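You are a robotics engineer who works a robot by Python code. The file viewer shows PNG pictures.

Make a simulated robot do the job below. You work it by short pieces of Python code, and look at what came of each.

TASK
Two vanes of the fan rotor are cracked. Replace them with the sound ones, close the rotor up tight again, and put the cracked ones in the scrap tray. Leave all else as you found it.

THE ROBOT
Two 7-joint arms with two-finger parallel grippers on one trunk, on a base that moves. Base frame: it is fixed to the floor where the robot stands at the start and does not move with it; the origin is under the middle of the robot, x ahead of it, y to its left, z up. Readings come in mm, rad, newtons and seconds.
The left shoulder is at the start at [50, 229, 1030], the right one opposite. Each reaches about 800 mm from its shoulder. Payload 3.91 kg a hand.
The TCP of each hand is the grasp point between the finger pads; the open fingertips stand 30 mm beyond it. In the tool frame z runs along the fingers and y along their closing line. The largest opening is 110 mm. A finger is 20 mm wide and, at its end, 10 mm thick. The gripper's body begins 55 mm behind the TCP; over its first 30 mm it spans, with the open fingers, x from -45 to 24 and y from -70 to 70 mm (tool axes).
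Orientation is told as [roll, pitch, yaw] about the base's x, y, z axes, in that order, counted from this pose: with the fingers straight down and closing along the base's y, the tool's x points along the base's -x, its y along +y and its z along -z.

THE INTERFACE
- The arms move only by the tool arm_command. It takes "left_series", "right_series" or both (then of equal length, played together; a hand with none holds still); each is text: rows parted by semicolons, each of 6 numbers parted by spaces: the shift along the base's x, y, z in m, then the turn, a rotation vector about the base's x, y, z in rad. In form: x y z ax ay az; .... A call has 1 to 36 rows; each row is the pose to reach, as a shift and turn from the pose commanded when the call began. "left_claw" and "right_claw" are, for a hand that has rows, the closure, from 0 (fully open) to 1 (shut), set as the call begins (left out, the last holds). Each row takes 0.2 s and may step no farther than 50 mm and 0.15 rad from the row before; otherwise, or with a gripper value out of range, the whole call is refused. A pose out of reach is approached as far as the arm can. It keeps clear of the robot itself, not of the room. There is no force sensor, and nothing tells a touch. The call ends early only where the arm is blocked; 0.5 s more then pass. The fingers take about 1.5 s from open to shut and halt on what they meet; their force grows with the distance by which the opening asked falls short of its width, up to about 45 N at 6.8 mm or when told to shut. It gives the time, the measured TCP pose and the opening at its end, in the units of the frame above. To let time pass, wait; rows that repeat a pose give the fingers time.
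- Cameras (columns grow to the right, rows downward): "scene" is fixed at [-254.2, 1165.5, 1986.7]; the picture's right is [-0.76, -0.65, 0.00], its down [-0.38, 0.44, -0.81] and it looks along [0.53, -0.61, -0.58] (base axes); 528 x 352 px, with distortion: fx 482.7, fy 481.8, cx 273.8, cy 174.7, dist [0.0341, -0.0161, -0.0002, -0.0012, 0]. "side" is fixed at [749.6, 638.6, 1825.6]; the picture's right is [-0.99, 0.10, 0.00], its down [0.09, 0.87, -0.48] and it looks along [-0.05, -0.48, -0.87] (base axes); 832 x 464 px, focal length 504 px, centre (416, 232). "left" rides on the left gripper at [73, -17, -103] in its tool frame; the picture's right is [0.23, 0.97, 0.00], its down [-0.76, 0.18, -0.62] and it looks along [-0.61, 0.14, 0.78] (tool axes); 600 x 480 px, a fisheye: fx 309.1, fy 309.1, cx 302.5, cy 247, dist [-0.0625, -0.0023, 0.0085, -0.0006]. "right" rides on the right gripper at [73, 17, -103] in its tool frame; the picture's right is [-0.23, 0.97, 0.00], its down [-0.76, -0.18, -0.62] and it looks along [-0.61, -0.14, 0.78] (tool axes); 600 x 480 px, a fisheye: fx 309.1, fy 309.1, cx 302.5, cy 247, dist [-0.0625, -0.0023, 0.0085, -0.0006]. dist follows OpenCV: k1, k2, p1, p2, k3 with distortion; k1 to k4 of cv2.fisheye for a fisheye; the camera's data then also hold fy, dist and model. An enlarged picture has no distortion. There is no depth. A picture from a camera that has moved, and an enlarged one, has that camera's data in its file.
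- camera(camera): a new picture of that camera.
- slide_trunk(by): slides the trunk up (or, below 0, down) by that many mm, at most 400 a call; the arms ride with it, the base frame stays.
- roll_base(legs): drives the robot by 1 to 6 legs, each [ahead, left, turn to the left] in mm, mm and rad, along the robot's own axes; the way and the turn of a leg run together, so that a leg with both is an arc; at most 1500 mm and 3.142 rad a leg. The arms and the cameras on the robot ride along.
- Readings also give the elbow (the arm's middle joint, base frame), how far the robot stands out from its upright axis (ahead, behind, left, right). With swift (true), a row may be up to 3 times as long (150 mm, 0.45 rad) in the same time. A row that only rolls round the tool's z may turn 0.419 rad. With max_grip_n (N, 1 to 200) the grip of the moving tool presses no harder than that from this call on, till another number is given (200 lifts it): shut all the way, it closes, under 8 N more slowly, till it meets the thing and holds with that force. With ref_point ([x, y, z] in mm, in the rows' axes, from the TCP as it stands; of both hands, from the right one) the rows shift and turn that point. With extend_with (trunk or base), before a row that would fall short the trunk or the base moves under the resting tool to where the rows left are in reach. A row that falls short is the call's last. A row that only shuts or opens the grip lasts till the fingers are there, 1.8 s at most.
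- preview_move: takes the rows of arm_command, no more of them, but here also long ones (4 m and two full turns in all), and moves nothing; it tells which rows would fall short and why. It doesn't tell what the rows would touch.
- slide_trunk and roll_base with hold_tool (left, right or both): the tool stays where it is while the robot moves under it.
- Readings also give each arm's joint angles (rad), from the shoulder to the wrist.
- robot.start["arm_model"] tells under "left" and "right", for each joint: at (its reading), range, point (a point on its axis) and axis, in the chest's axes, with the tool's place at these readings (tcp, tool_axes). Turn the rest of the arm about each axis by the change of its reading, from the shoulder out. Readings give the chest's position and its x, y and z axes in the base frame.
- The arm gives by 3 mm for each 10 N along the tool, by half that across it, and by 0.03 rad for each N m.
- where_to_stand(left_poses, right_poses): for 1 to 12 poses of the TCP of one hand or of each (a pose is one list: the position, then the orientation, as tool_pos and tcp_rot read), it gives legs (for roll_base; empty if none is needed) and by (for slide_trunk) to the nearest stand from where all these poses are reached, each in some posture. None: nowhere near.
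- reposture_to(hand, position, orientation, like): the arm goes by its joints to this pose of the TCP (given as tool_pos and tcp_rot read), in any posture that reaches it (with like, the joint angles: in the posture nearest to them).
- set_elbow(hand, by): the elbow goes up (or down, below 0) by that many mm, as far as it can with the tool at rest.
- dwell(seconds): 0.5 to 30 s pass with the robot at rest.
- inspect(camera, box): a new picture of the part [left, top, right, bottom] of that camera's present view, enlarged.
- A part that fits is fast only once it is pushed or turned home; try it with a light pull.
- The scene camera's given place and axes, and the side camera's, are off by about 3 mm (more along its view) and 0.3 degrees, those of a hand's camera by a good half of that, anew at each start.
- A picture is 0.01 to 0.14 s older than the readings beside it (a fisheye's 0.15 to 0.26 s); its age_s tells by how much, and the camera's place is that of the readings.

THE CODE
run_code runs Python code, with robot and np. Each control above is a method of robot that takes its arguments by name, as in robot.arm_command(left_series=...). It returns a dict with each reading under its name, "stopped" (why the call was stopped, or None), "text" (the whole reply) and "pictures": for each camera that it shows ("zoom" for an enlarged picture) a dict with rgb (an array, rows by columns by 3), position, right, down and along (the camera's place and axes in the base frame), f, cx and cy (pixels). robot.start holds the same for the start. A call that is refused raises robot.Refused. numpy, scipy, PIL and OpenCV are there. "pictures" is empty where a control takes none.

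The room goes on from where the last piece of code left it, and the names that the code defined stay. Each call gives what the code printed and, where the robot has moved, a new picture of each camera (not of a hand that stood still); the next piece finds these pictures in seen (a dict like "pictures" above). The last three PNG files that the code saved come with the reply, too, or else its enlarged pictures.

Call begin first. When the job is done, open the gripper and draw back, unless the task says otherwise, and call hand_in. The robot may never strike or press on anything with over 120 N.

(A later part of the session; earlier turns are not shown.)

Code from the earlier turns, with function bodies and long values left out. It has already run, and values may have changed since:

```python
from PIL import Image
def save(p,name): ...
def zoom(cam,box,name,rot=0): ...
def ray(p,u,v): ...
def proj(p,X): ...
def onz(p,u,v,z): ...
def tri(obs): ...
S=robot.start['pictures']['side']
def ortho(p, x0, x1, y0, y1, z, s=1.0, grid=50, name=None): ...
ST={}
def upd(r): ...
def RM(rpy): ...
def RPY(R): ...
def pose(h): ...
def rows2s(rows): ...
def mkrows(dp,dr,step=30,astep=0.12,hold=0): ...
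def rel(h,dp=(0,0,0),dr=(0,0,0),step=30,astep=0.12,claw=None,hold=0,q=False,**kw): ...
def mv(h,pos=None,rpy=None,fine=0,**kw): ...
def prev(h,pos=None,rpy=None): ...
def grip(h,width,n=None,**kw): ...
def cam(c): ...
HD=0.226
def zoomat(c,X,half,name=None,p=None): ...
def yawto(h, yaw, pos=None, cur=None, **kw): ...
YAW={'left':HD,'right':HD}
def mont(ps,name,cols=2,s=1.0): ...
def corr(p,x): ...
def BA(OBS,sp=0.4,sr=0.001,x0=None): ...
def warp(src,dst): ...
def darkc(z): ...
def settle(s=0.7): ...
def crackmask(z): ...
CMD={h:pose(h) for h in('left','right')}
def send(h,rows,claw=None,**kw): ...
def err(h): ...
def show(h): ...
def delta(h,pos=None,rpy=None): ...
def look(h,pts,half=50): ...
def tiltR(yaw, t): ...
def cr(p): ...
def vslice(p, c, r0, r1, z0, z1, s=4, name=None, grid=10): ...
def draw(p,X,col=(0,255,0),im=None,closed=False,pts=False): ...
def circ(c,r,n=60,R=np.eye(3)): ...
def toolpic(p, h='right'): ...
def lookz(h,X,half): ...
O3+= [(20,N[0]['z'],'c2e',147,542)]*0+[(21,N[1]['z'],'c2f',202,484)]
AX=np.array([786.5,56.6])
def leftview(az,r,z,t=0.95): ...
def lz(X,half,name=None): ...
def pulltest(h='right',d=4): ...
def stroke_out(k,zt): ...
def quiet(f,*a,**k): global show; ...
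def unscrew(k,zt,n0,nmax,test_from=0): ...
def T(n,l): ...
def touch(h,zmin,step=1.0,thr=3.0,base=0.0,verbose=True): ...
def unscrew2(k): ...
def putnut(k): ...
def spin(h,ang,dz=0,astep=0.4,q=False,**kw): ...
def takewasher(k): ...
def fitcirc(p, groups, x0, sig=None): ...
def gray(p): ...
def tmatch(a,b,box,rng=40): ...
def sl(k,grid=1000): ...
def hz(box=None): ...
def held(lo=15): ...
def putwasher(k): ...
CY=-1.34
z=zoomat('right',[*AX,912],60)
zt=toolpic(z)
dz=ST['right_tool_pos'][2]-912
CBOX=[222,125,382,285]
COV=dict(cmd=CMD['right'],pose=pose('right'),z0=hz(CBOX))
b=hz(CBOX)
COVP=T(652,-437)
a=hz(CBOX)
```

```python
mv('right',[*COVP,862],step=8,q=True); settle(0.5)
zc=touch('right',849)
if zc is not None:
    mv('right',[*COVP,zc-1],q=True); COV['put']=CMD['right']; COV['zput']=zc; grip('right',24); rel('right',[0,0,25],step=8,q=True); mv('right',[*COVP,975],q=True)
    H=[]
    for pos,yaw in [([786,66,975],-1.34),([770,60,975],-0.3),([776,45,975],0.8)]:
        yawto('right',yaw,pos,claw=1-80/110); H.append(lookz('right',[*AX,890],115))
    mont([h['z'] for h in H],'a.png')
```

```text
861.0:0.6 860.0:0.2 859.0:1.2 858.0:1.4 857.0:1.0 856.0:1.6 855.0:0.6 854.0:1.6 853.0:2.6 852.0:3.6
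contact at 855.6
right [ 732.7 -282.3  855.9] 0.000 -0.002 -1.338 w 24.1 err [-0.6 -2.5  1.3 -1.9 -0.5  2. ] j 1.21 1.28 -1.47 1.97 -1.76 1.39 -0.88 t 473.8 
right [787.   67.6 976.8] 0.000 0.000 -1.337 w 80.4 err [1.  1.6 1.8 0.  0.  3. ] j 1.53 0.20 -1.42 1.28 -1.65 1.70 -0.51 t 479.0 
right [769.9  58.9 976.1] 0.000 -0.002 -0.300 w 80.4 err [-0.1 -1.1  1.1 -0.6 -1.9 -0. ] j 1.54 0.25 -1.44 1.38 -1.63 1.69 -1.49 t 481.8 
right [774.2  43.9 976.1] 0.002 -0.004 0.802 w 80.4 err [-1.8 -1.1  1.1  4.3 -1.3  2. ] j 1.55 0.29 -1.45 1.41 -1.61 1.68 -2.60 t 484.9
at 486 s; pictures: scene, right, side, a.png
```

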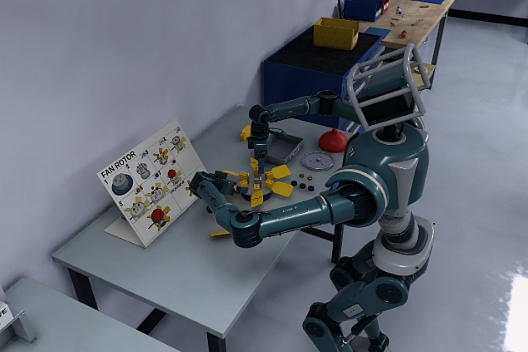

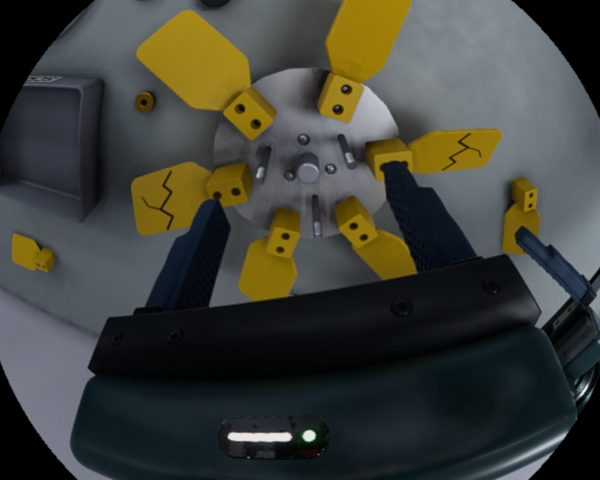

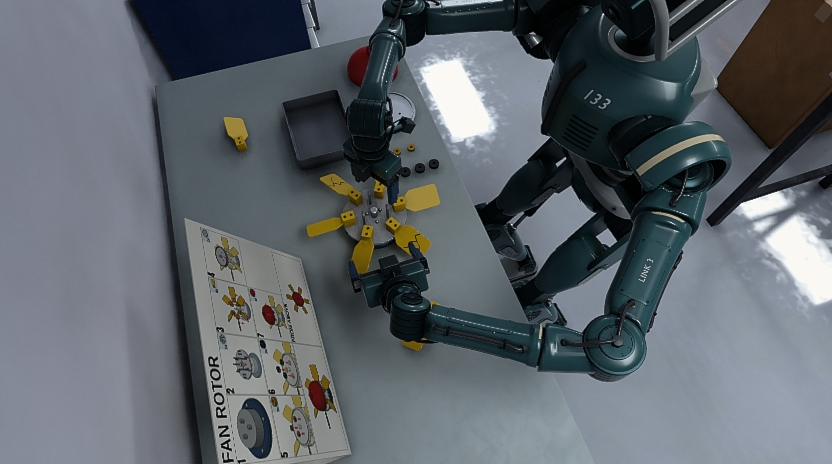

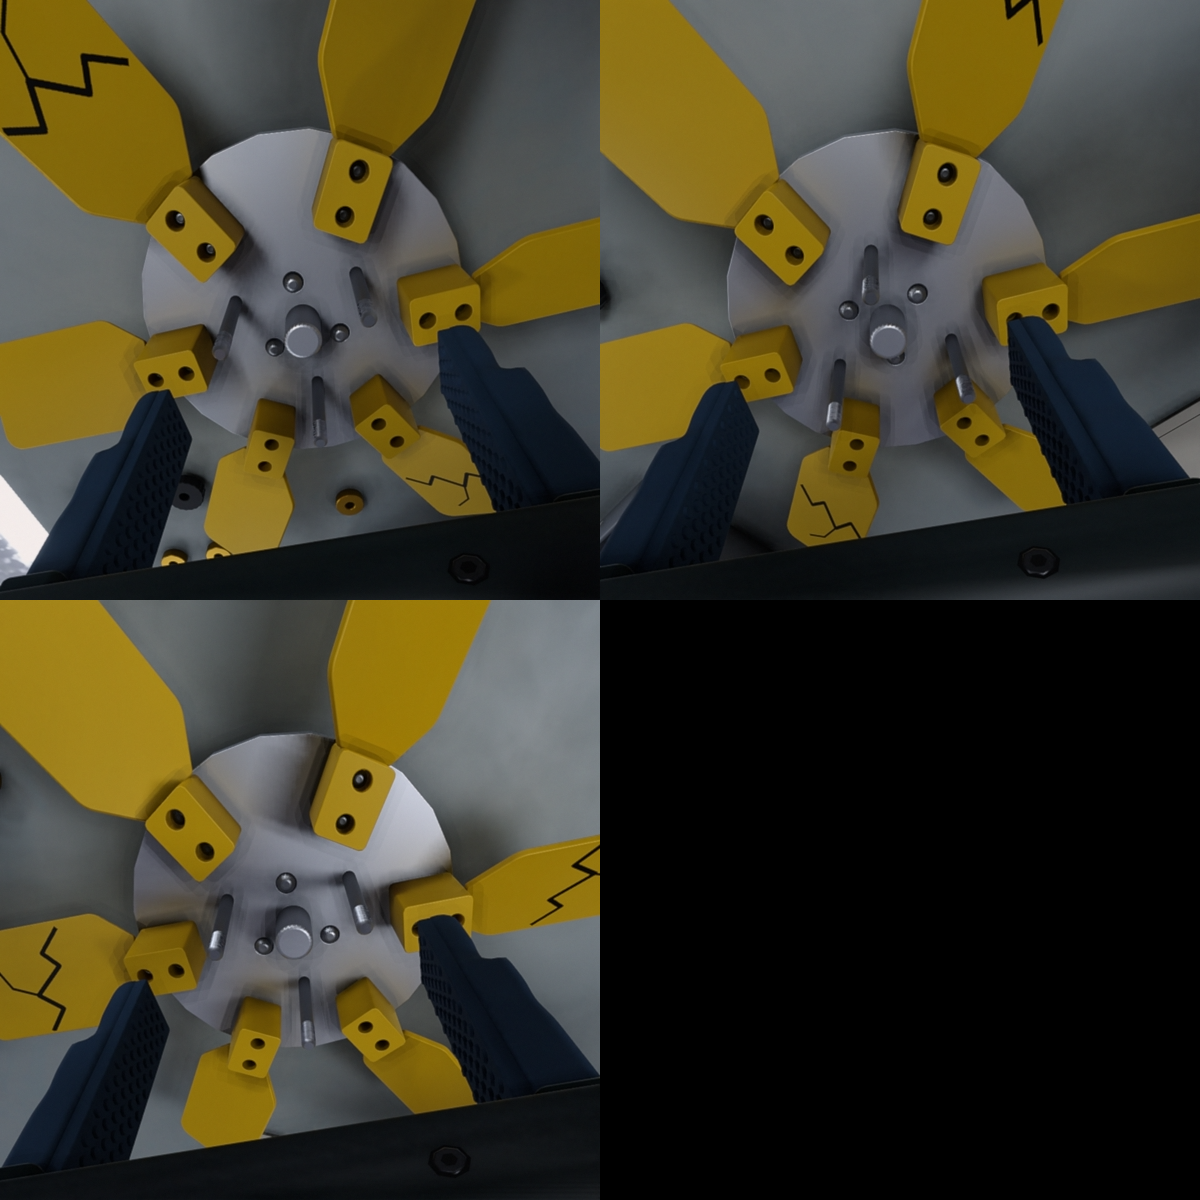

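```python
hk=[{'135o':(176,218),'135i':(206,251),'75o':(359,171),'75i':(344,215),'15o':(463,311),'15i':(427,320),'-45i':(378,425),'-45o':(397,440),'-105i':(272,444),'-105o':(264,466),'-165i':(186,373),'-165o':(155,379)},
{'-165o':(164,222),'-165i':(195,255),'135o':(348,173),'135i':(332,217),'75o':(451,311),'15i':(363,424),'15o':(382,440),'-45i':(257,444),'-45o':(249,466),'-105i':(172,375),'-105o':(141,381)},
{'-105o':(175,218),'-105i':(205,251),'-165o':(362,180),'-165i':(345,224),'75i':(365,427),'75o':(382,445),'15i':(258,443),'15o':(249,464),'-45i':(177,370)}]
O4=list(O3)
for i,d in enumerate(hk):
    for k,(u,v) in d.items(): O4.append((30+i,H[i]['z'],'h'+k,u,v))
import io,contextlib
with contextlib.redirect_stdout(io.StringIO()) as f: CR,PT=BA(O4,sp=0.7,sr=0.0015)
print(f.getvalue().split('\n')[0])
hs={k:v for k,v in PT.items() if k[0]=='h'}; c=np.mean(list(hs.values()),0); print(c)
for k,v in hs.items(): print(k,v,'r %.2f a %.2f'%(np.linalg.norm((v-c)[:2]),np.degrees(np.arctan2(*(v-c)[1::-1]))))
print(PT['sA'],PT['sB'],PT['sC'])
ortho(cr(H[1]['z']),700,870,-30,150,c[2],6,10,'a.png')
L=lz([*AX,885],65,'b.png')
```

```text
cam [0.04, 0.79, 1.69] [-1.88, 0.46, 0.07] sd [0.51, 0.85, 1.15] [2.05, 2.01, 2.2] rms 0.5441226464045841
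[786.5  57.  896.4]
h-105i [772.2   9.  896.7] r 50.08 a -106.59
h-105o [768.1  -4.5 896.2] r 64.18 a -106.72
h-165i [738.   45.7 897. ] r 49.78 a -166.92
h-165o [724.2  42.6 896. ] r 63.94 a -166.97
h-45i [820.4  20.7 897.7] r 49.65 a -46.92
h-45o [831.   10.  895.3] r 64.62 a -46.58
h135i [752.1  93.2 895.6] r 50.01 a 133.53
h135o [743.  103.7 895. ] r 63.80 a 133.00
h15i [835.   68.4 897.3] r 49.78 a 13.25
h15o [848.6  71.8 896.3] r 63.82 a 13.38
h75i [800.9 105.1 897. ] r 50.24 a 73.40
h75o [804.8 118.1 896.8] r 63.77 a 73.35
[757.   65.5 920.3] [808.9  77.7 920.1] [793.5  26.8 920. ]
at 486 s; pictures: a.png, b.png
```

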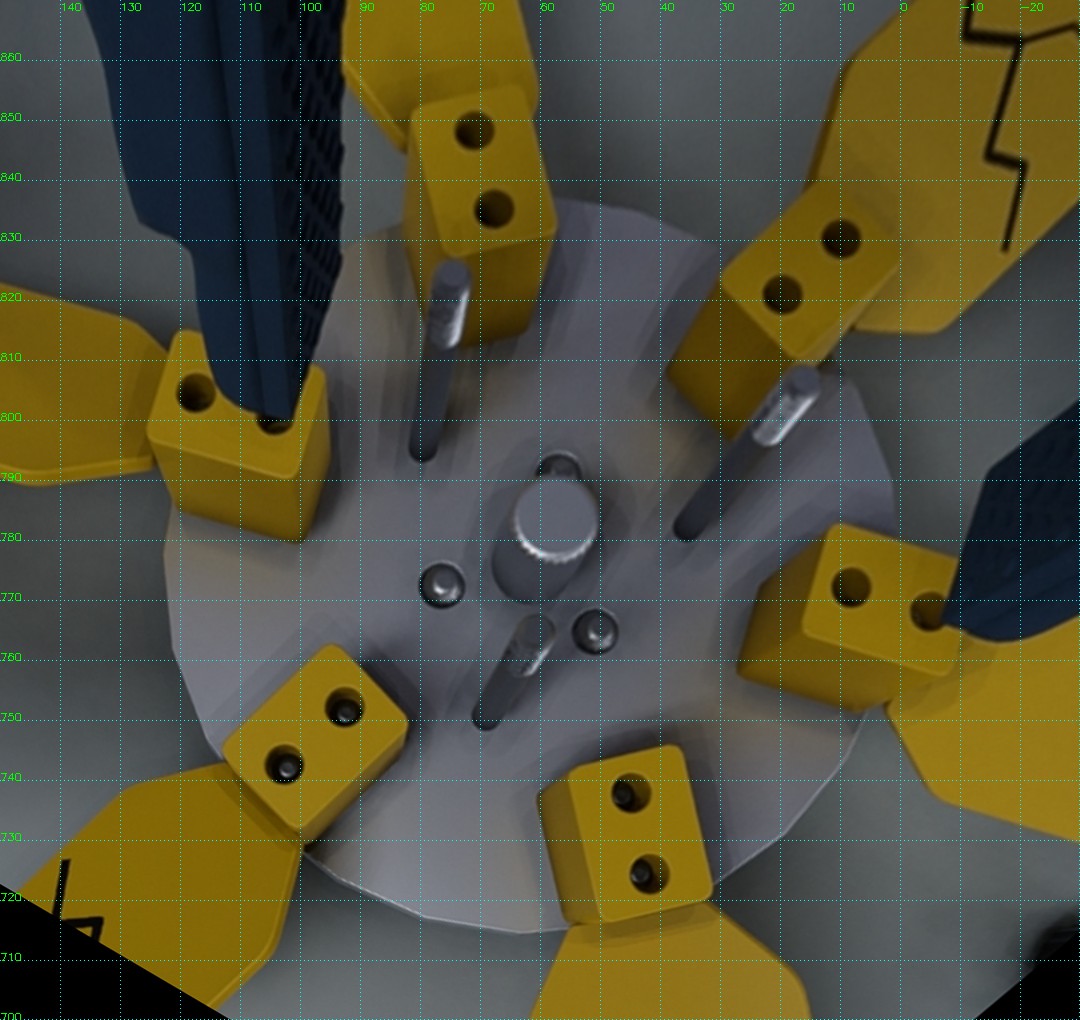

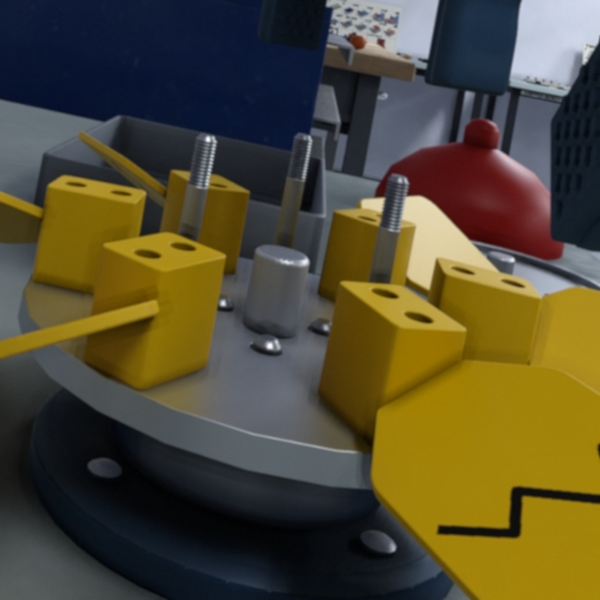

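```python
AX=np.array([786.5,56.7])
def pol(r,a): return AX+r*np.array([np.cos(np.radians(a)),np.sin(np.radians(a))])
pL2,RL2=leftview(100,390,985); mv('left',pL2,RL2,step=20)
A1,A2=133.25,-46.75
Y1,Y2=np.radians(A1)-2*np.pi,np.radians(A2)
yawto('right',Y1,[*pol(56,A1),975],claw=1-32/110,astep=0.14,q=True); mv('right',[*pol(56,A1),935],step=10); settle()
z=zoomat('right',[*pol(56,A1),890],60); zt=toolpic(z); dz=ST['right_tool_pos'][2]-894
im=draw(zt,circ([6,0,dz],3.4)); im=draw(zt,circ([-8,0,dz],3.4),im=im); Image.fromarray(im).save('a.png')
lz([*pol(56,A1),890],50,'b.png')
```

```text
left [756.7 320.5 983.7] 0.001 -0.956 -1.394 w 110.0 err [-0.7  1.1 -0.8 -5.8 -1.6  3.1] j 1.41 0.87 -1.45 1.17 2.42 -1.35 -1.46 t 487.2 
right [746.4  98.3 938.2] -0.001 0.000 2.327 w 32.2 err [-1.7  0.8  3.2  0.7 -0.7  1.3] j 1.42 0.14 -1.40 1.35 -1.75 1.68 2.23 t 496.0
at 497 s; pictures: scene, right, left, side, a.png, b.png
```

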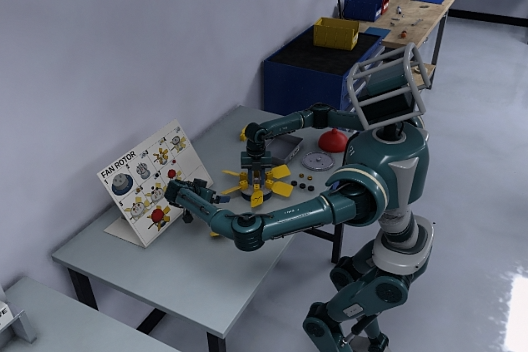

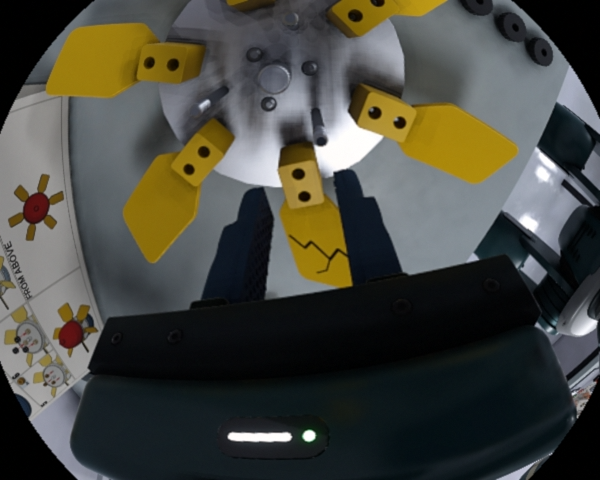

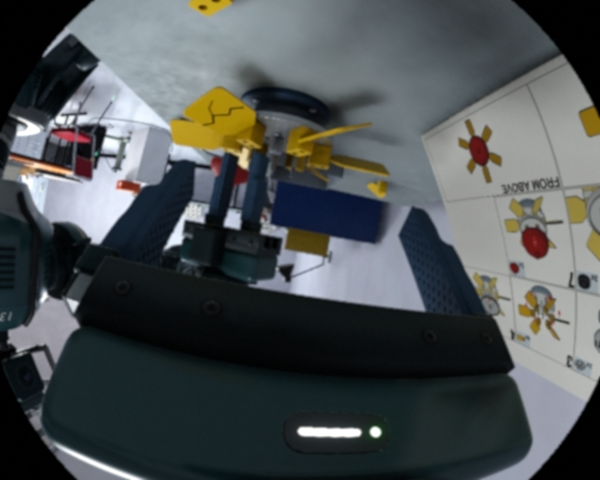

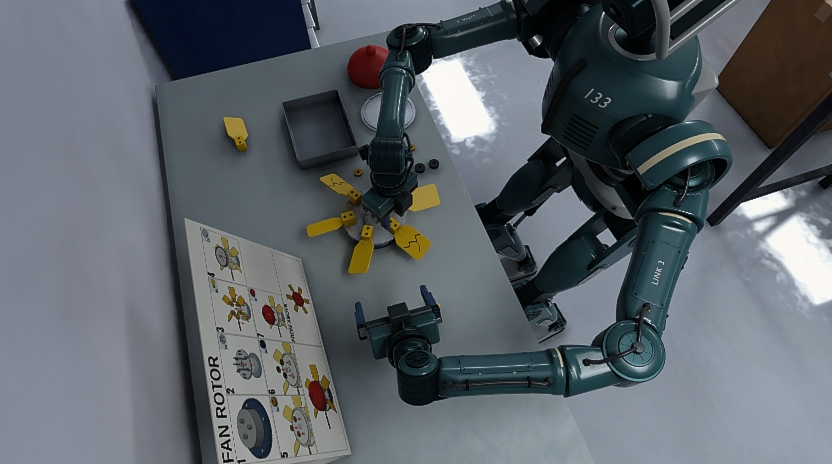

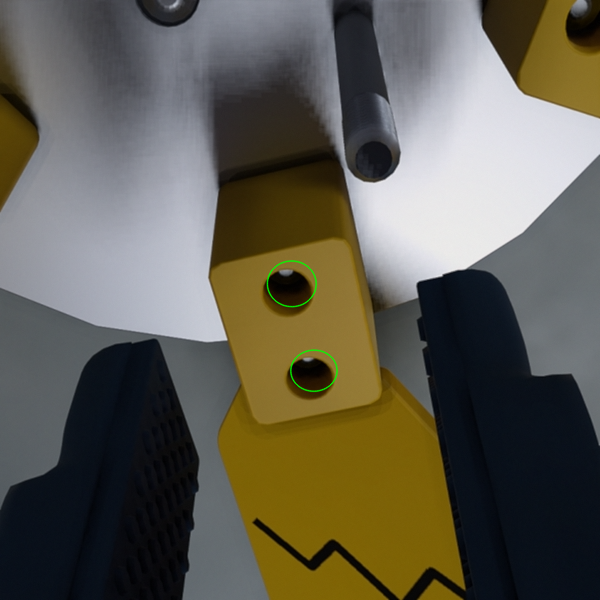

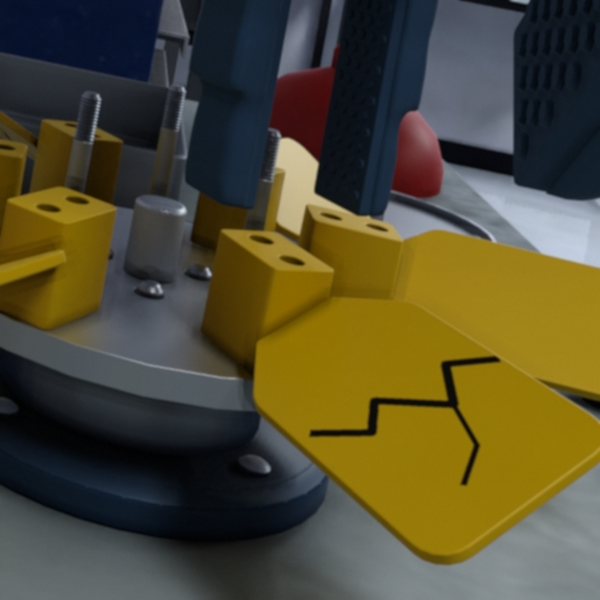

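```python
mv('right',[*pol(56,A1),905],step=6); grip('right',0,n=25); settle(); show('right')
VBOX=[232,130,372,290]
REF={'c1':dict(cmd=CMD['right'],pose=pose('right'),z=hz(VBOX),full=cam('right'))}
rel('right',[0,0,10],step=2); rel('right',[0,0,20],step=3); settle(); REF['c1']['z30']=hz([202,70,402,270]); L=lz([*pol(56,A1),890],45,'b.png')
mont([REF['c1']['z'],REF['c1']['z30']],'a.png')
```

```text
right [747.   97.2 904.7] -0.001 0.000 2.327 w 32.2 err [-1.1 -0.3 -0.3  0.7 -0.7  1.3] j 1.38 0.14 -1.44 1.33 -1.78 1.63 2.22 t 498.2 
right [746.9  97.3 904.7] -0.001 0.000 2.327 w 19.5 err [-1.2 -0.2 -0.3  0.7 -0.7  1.3] j 1.38 0.14 -1.44 1.33 -1.78 1.63 2.22 t 499.2 
right [746.8  97.2 904.7] -0.001 0.000 2.327 w 19.5 err [-1.3 -0.3 -0.3  0.7 -0.7  1.3] j 1.38 0.14 -1.44 1.33 -1.78 1.63 2.22 t 499.9 
right [747.5  98.5 915.4] -0.003 0.000 2.327 w 19.5 err [-0.6  1.   0.4  2.1 -2.2  1.3] j 1.39 0.14 -1.43 1.34 -1.77 1.64 2.22 t 501.2 
right [747.6  95.3 936.3] -0.001 0.000 2.327 w 19.5 err [-0.5 -2.2  1.3  0.7 -0.7  1.3] j 1.42 0.14 -1.41 1.35 -1.75 1.68 2.23 t 502.9
at 504 s; pictures: scene, right, side, b.png, a.png
```

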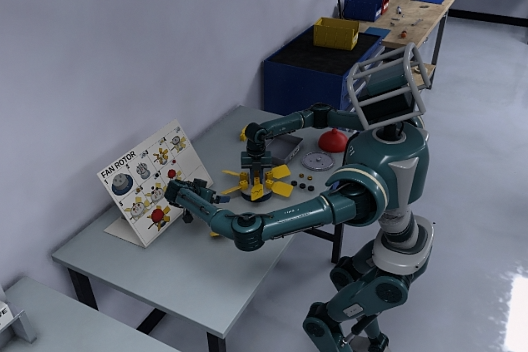

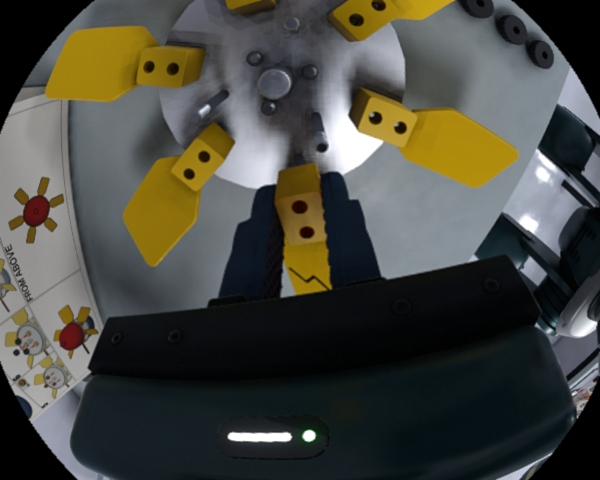

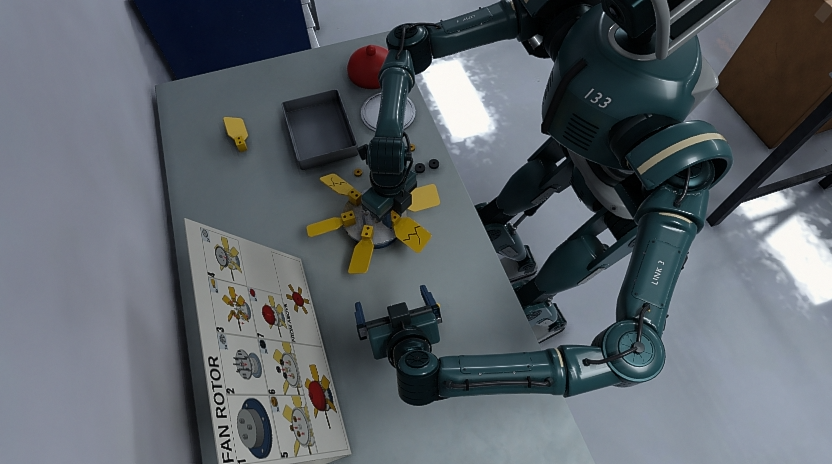

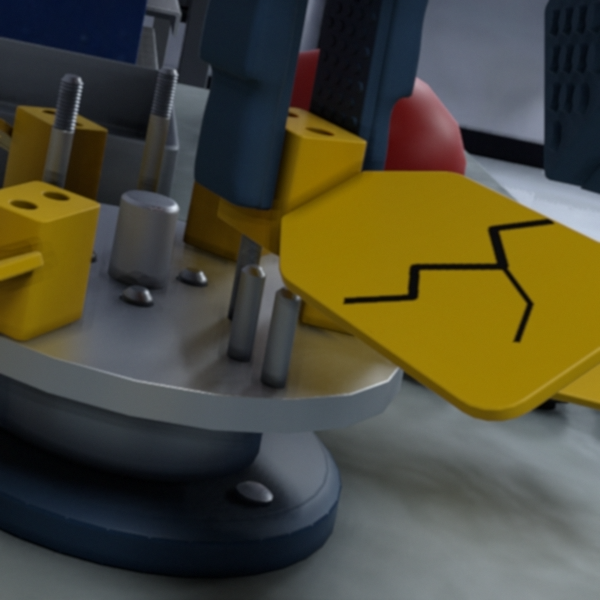

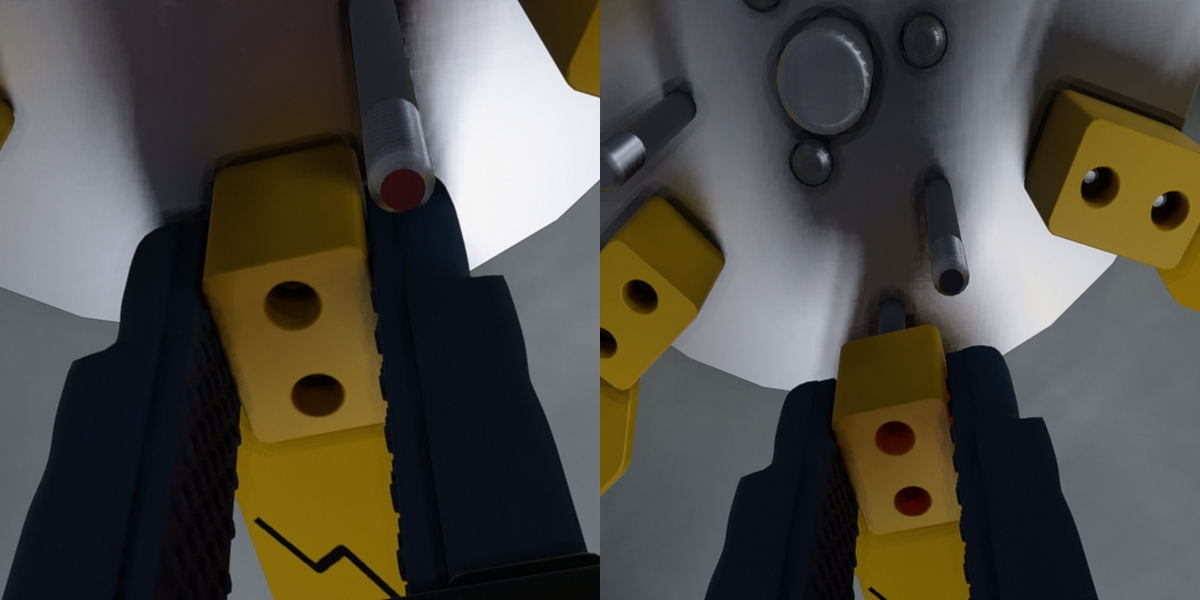

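```python
def NL(X): X=np.array(X); return np.array([X[0]*np.cos(HD)+X[1]*np.sin(HD),-X[0]*np.sin(HD)+X[1]*np.cos(HD)])
for uv in [(283,103),(337,90),(357,146),(299,162)]: X=onz(S,*uv,866); print(X,NL(X))
rel('right',[0,0,50],step=10,q=True); held()
yawto('right',HD,[*T(790,-455),985],step=15,astep=0.12); held(); settle()
p=cam('right'); ortho(cr(p),760,1020,-380,-100,865,3,20,'a.png')
```

```text
[ 990.6 -297.5  866. ] [ 898.7 -511.9]
[ 853.1 -328.   866. ] [ 757.9 -510.8]
[ 810.5 -140.1  866. ] [ 758.5 -318.2]
[ 948.8 -106.7  866. ] [ 900.8 -316.6]
right [ 871.5 -266.5  984.6] 0.002 -0.002 0.222 w 19.5 err [-0.4 -0.1 -0.4  2.4 -1.5 -4. ] j 1.50 0.94 -1.35 1.38 -1.64 1.72 -2.72 t 513.1
at 514 s; pictures: scene, right, side, a.png
```

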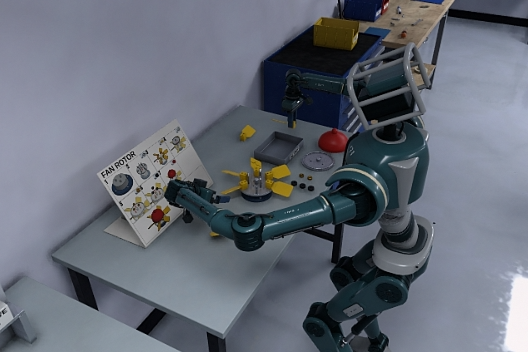

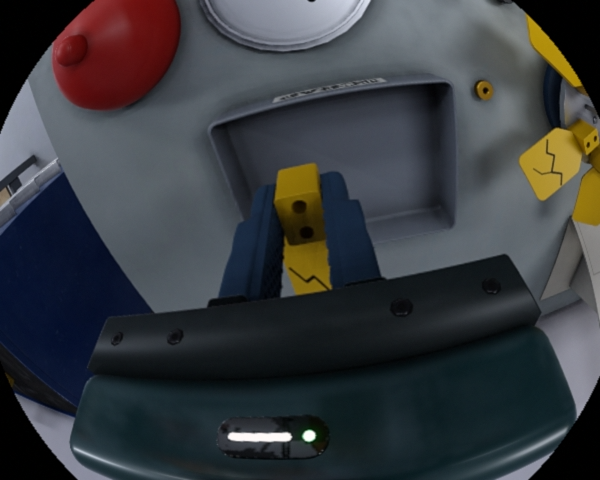

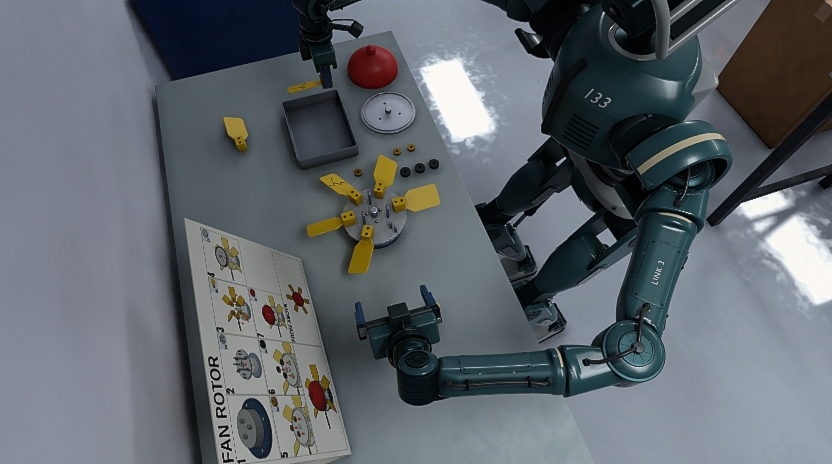

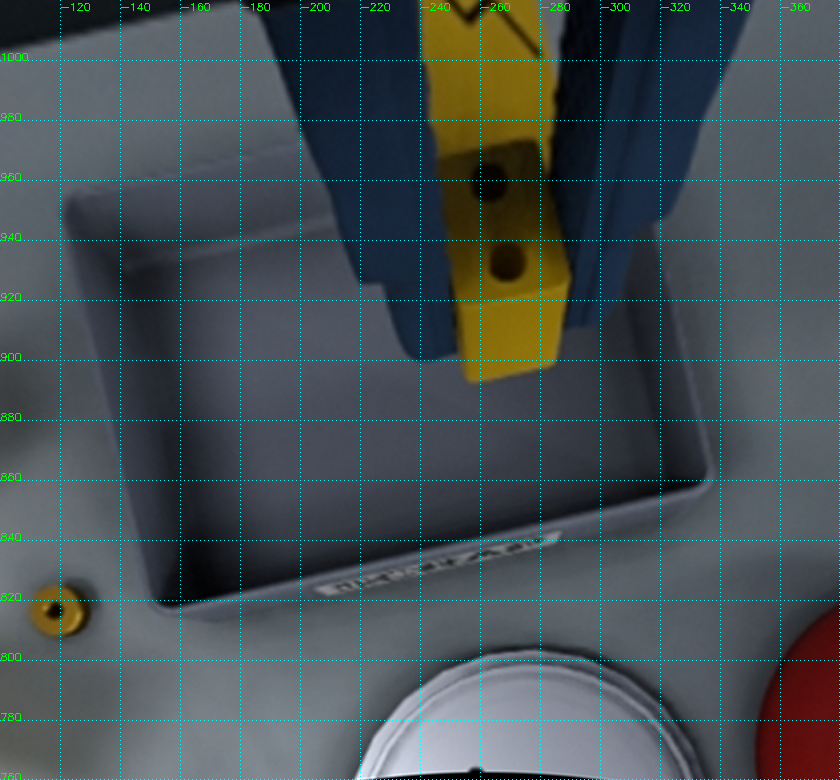

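```python
def scrap(l):
    mv('right',[*T(791,l),915],step=12,q=True); settle(); a=cam('right')
    mv('right',[*T(791,l),870],step=6,q=True); settle(0.5)
    zc=touch('right',856,1.0,2.6)
    if zc is None: return a,cam('right')
    mv('right',[*T(791,l),zc-0.5],q=True); grip('right',36); rel('right',[0,0,30],step=8,q=True); mv('right',[*T(791,l),985],q=True); settle()
    return a,cam('right')
mont(scrap(-465),'a.png')
```

```text
869.0:-0.4 868.0:2.0 867.0:3.1
contact at 870.05
right [ 875.2 -276.1  870.8] 0.001 -0.002 0.227 w 35.8 err [ 0.1 -0.2  1.3  1.4 -1.7  1. ] j 1.31 0.94 -1.42 1.32 -1.70 1.47 -2.77 t 521.0
at 524 s; pictures: scene, right, side, a.png
```

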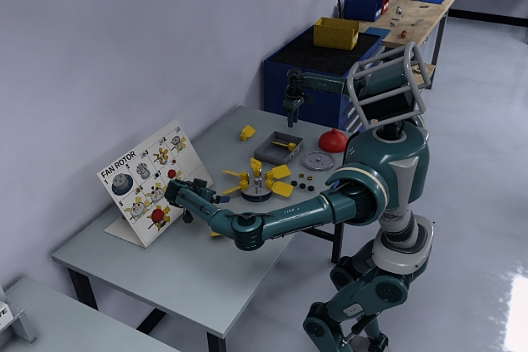

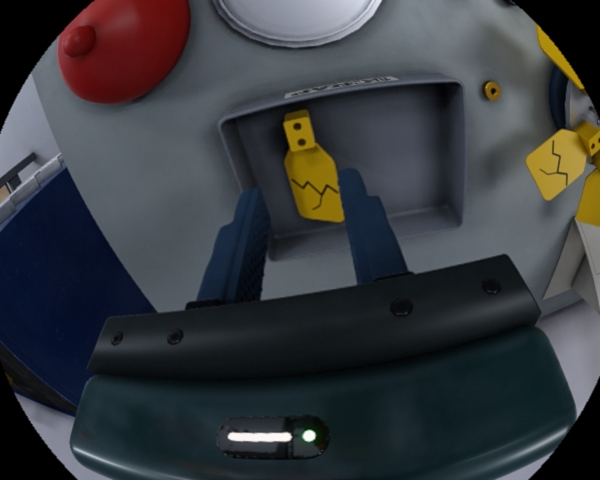

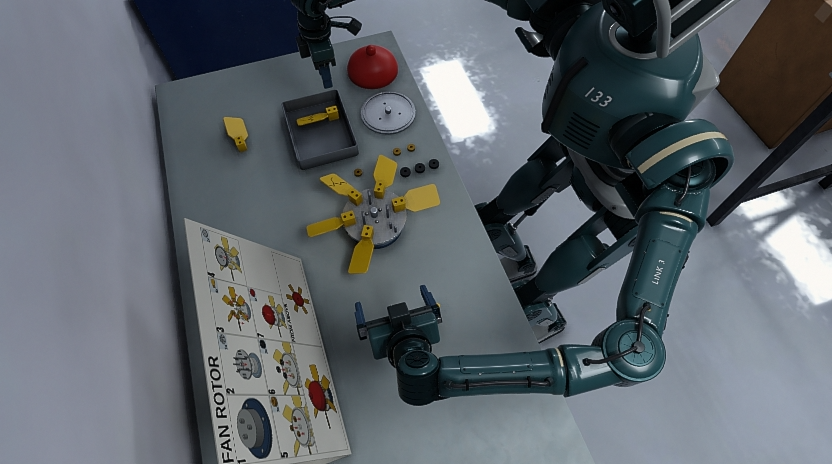

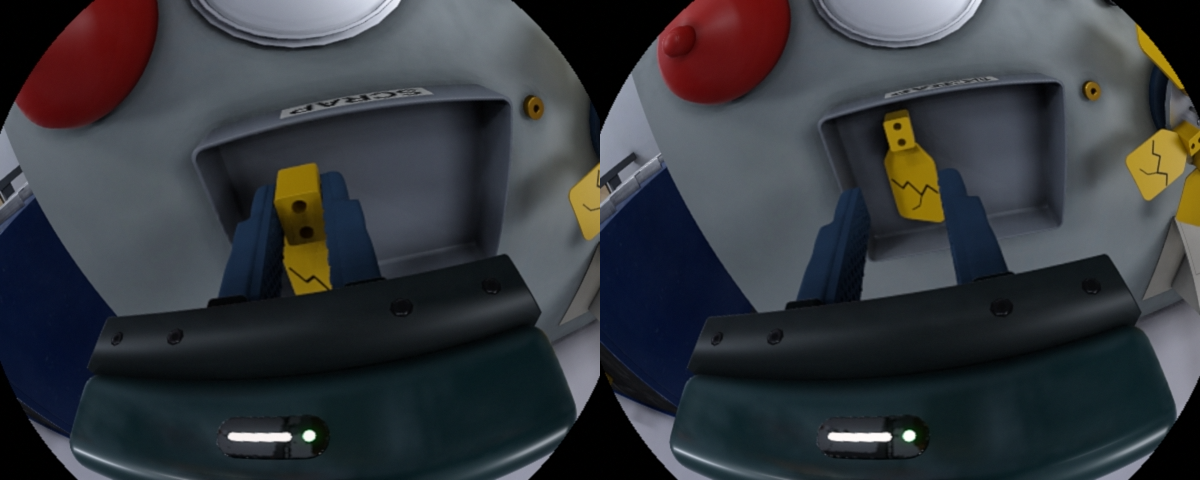

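```python
yawto('right',Y2,[*pol(56,A2),975],claw=1-32/110,astep=0.14,q=True); mv('right',[*pol(56,A2),935],step=10); settle()
z=zoomat('right',[*pol(56,A2),890],60); zt=toolpic(z); dz=ST['right_tool_pos'][2]-894
im=draw(zt,circ([6,0,dz],3.4)); im=draw(zt,circ([-8,0,dz],3.4),im=im); Image.fromarray(im).save('a.png')
```

```text
right [825.4  15.  934.6] -0.004 -0.001 -0.818 w 31.9 err [ 0.5 -0.9 -0.4 -3.5  2.2 -2.1] j 1.44 0.32 -1.42 1.25 -1.73 1.64 -1.18 t 527.8
at 529 s; pictures: scene, right, side, a.png
```

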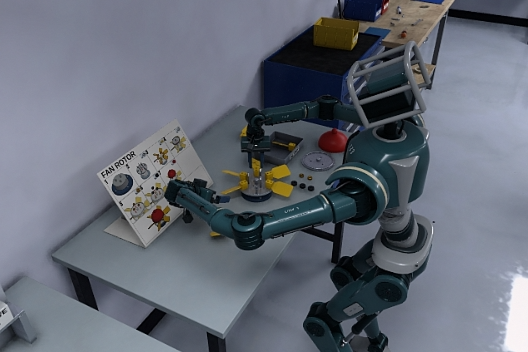

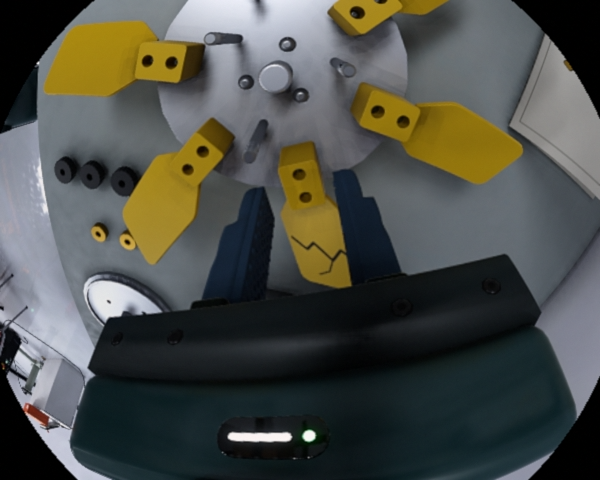

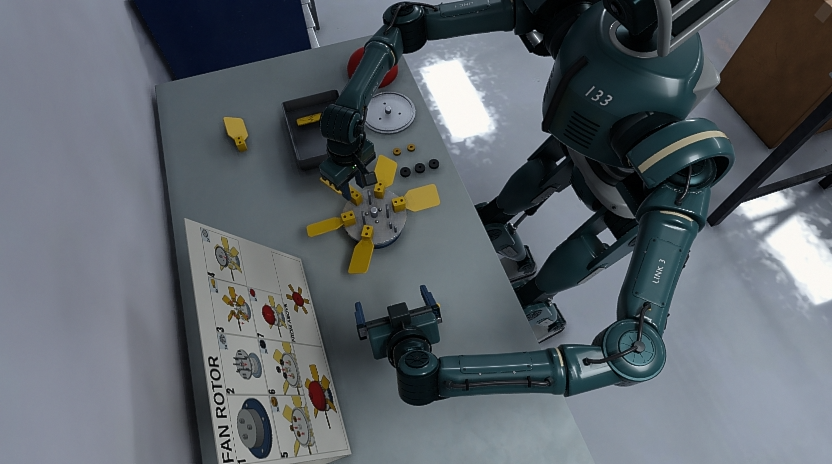

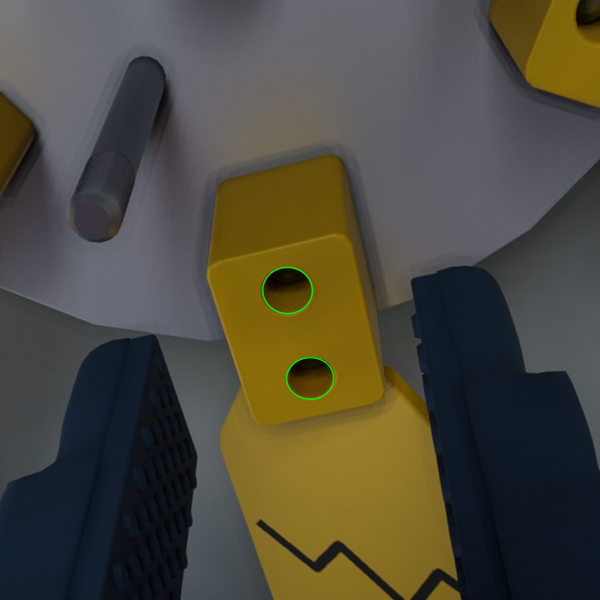

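```python
mv('right',[*pol(56,A2),905],step=6,q=True); grip('right',0,n=25); settle()
REF['c2']=dict(cmd=CMD['right'],pose=pose('right'),z=hz(VBOX),full=cam('right'))
rel('right',[0,0,10],step=2); rel('right',[0,0,20],step=3); settle(); REF['c2']['z30']=hz([202,70,402,270]); REF['c2']['full30']=cam('right')
mont([REF['c2']['z'],REF['c2']['z30']],'b.png')
rel('right',[0,0,50],step=10,q=True); held()
yawto('right',HD,[*T(791,-385),985],step=15,astep=0.12); held()
def scrap(l):
    mv('right',[*T(791,l),915],step=12,q=True); settle(); a=cam('right')
    mv('right',[*T(791,l),871],step=6,q=True); settle(0.5)
    zc=touch('right',856,1.0,3.0,base=0.7)
    if zc is None: return a,cam('right')
    mv('right',[*T(791,l),zc-0.5],q=True); grip('right',36); rel('right',[0,0,30],step=8,q=True); mv('right',[*T(791,l),985],q=True); settle()
    return a,cam('right')
mont(scrap(-385),'a.png')
```

```text
right [823.3  15.2 905.4] -0.002 -0.001 -0.818 w 19.5 err [-1.6 -0.7  0.4 -2.1  0.8 -2.1] j 1.39 0.31 -1.44 1.24 -1.75 1.59 -1.18 t 531.1 
right [824.3  15.7 916.1] -0.002 -0.001 -0.818 w 19.5 err [-0.6 -0.2  1.1 -2.1  0.8 -2.1] j 1.41 0.31 -1.44 1.25 -1.74 1.61 -1.18 t 533.2 
right [823.2  15.8 937.3] -0.002 -0.001 -0.818 w 19.5 err [-1.7 -0.1  2.3 -2.1  0.8 -2.1] j 1.44 0.31 -1.42 1.25 -1.72 1.64 -1.17 t 534.9 
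right [ 856.  -198.6  988.1] 0.003 -0.003 0.222 w 19.5 err [-1.2 -0.6  3.1  3.6 -2.3 -4. ] j 1.50 0.84 -1.36 1.45 -1.63 1.72 -2.54 t 540.5 
870.0:1.4 869.0:0.5 868.0:1.0 867.0:1.1 866.0:2.0 865.0:0.0 864.0:2.2 863.0:1.4 862.0:2.2 861.0:3.6 860.0:4.4
contact at 863.8
right [ 856.2 -197.4  865.1] -0.001 -0.003 0.222 w 35.7 err [-1.   0.6  1.8 -0.3 -3.1 -4. ] j 1.29 0.82 -1.43 1.41 -1.75 1.48 -2.55 t 551.2
at 554 s; pictures: scene, right, side, b.png, a.png
```

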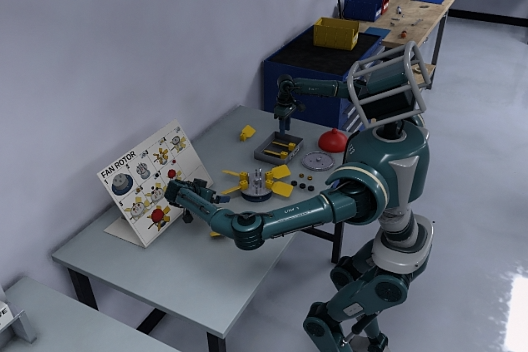

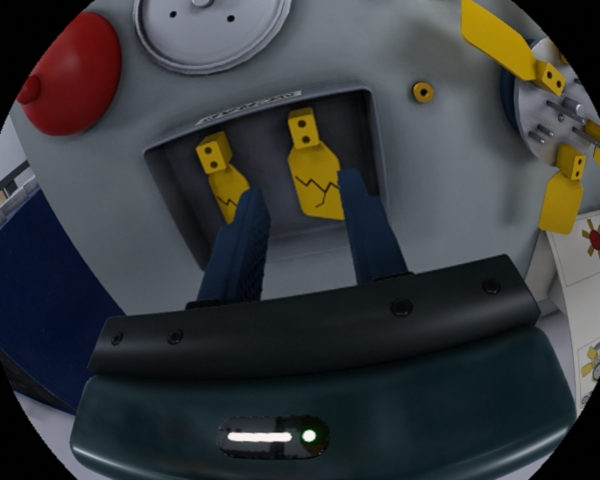

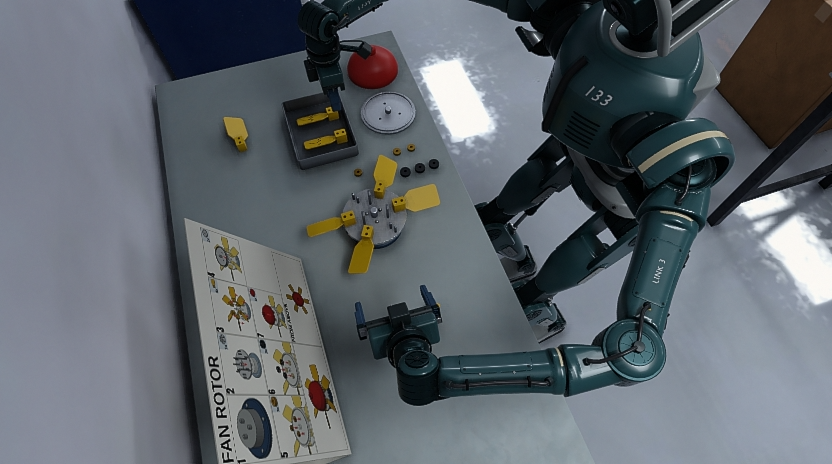

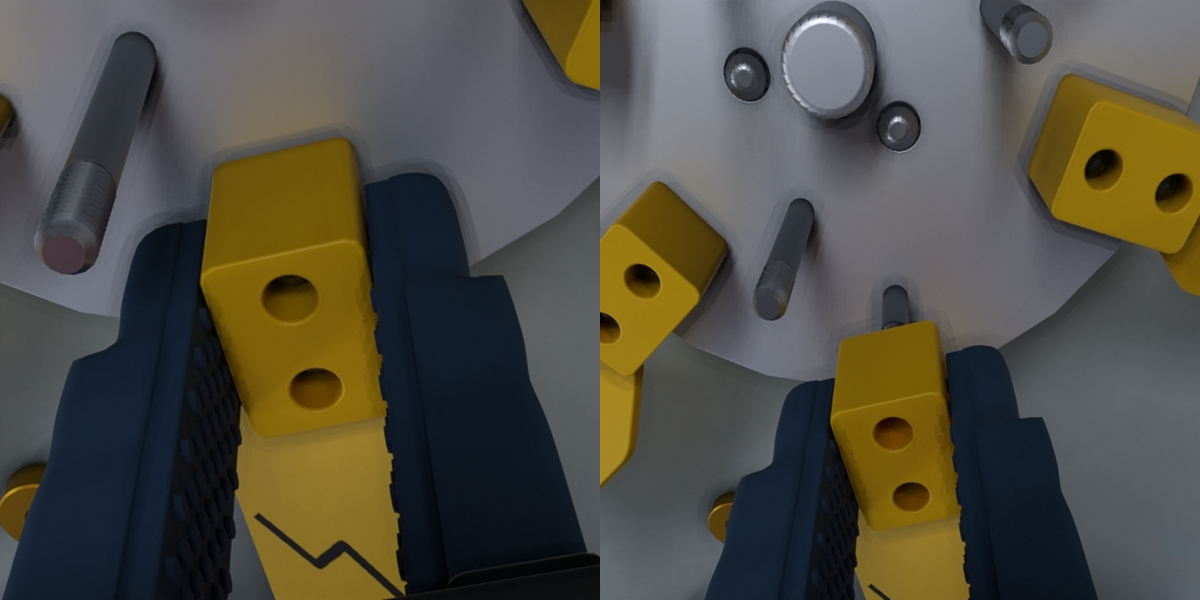

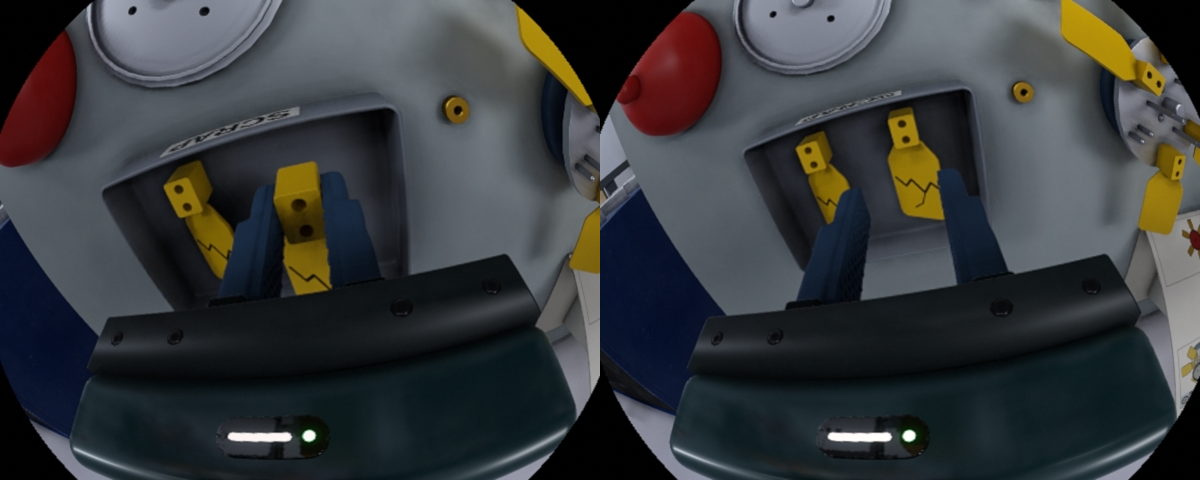

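```python
mv('left',pL2+[-30,20,100],RL2,q=True); mv('left',[520,330,1120],[0,0,HD]); YAW['left']=HD
mv('right',[930,-200,1000],tiltR(HD,0.25)); settle()
z=zoomat('right',[1105,-225,840],50,'a.png')
zs3=zoomat('side',[1105,-235,840],30,'b.png',p=S)
print(robot.where_to_stand(right_poses=[[1095,-195,858,0,0,-1.26],[1105,-195,930,0,0,-1.26],[1110,-200,858,0,0,-1.26]]))
```

```text
left [ 520.9  331.5 1121.4] 0.004 -0.002 0.224 w 110.0 err [ 0.9  1.5  1.4  4.3 -1.1 -2. ] j 2.10 1.26 -1.53 2.16 2.02 -1.92 0.98 t 559.2 
right [ 931.8 -201.  1002.2] -0.005 -0.248 0.225 w 35.7 err [ 1.8 -1.   2.2 -5.2  0.9 -2.2] j 1.51 0.78 -1.33 1.28 -1.79 1.54 -2.66 t 560.3 
{'stopped': None, 'text': 'legs: [[75.0, -225.0, 0.0], [0.0, 0.0, 1.047]]\nby: -200.0', 'legs': [[75.0, -225.0, 0.0], [0.0, 0.0, 1.047]], 'by': -200.0, 'pictures': {}}
at 561 s; pictures: scene, right, left, side, a.png, b.png
```

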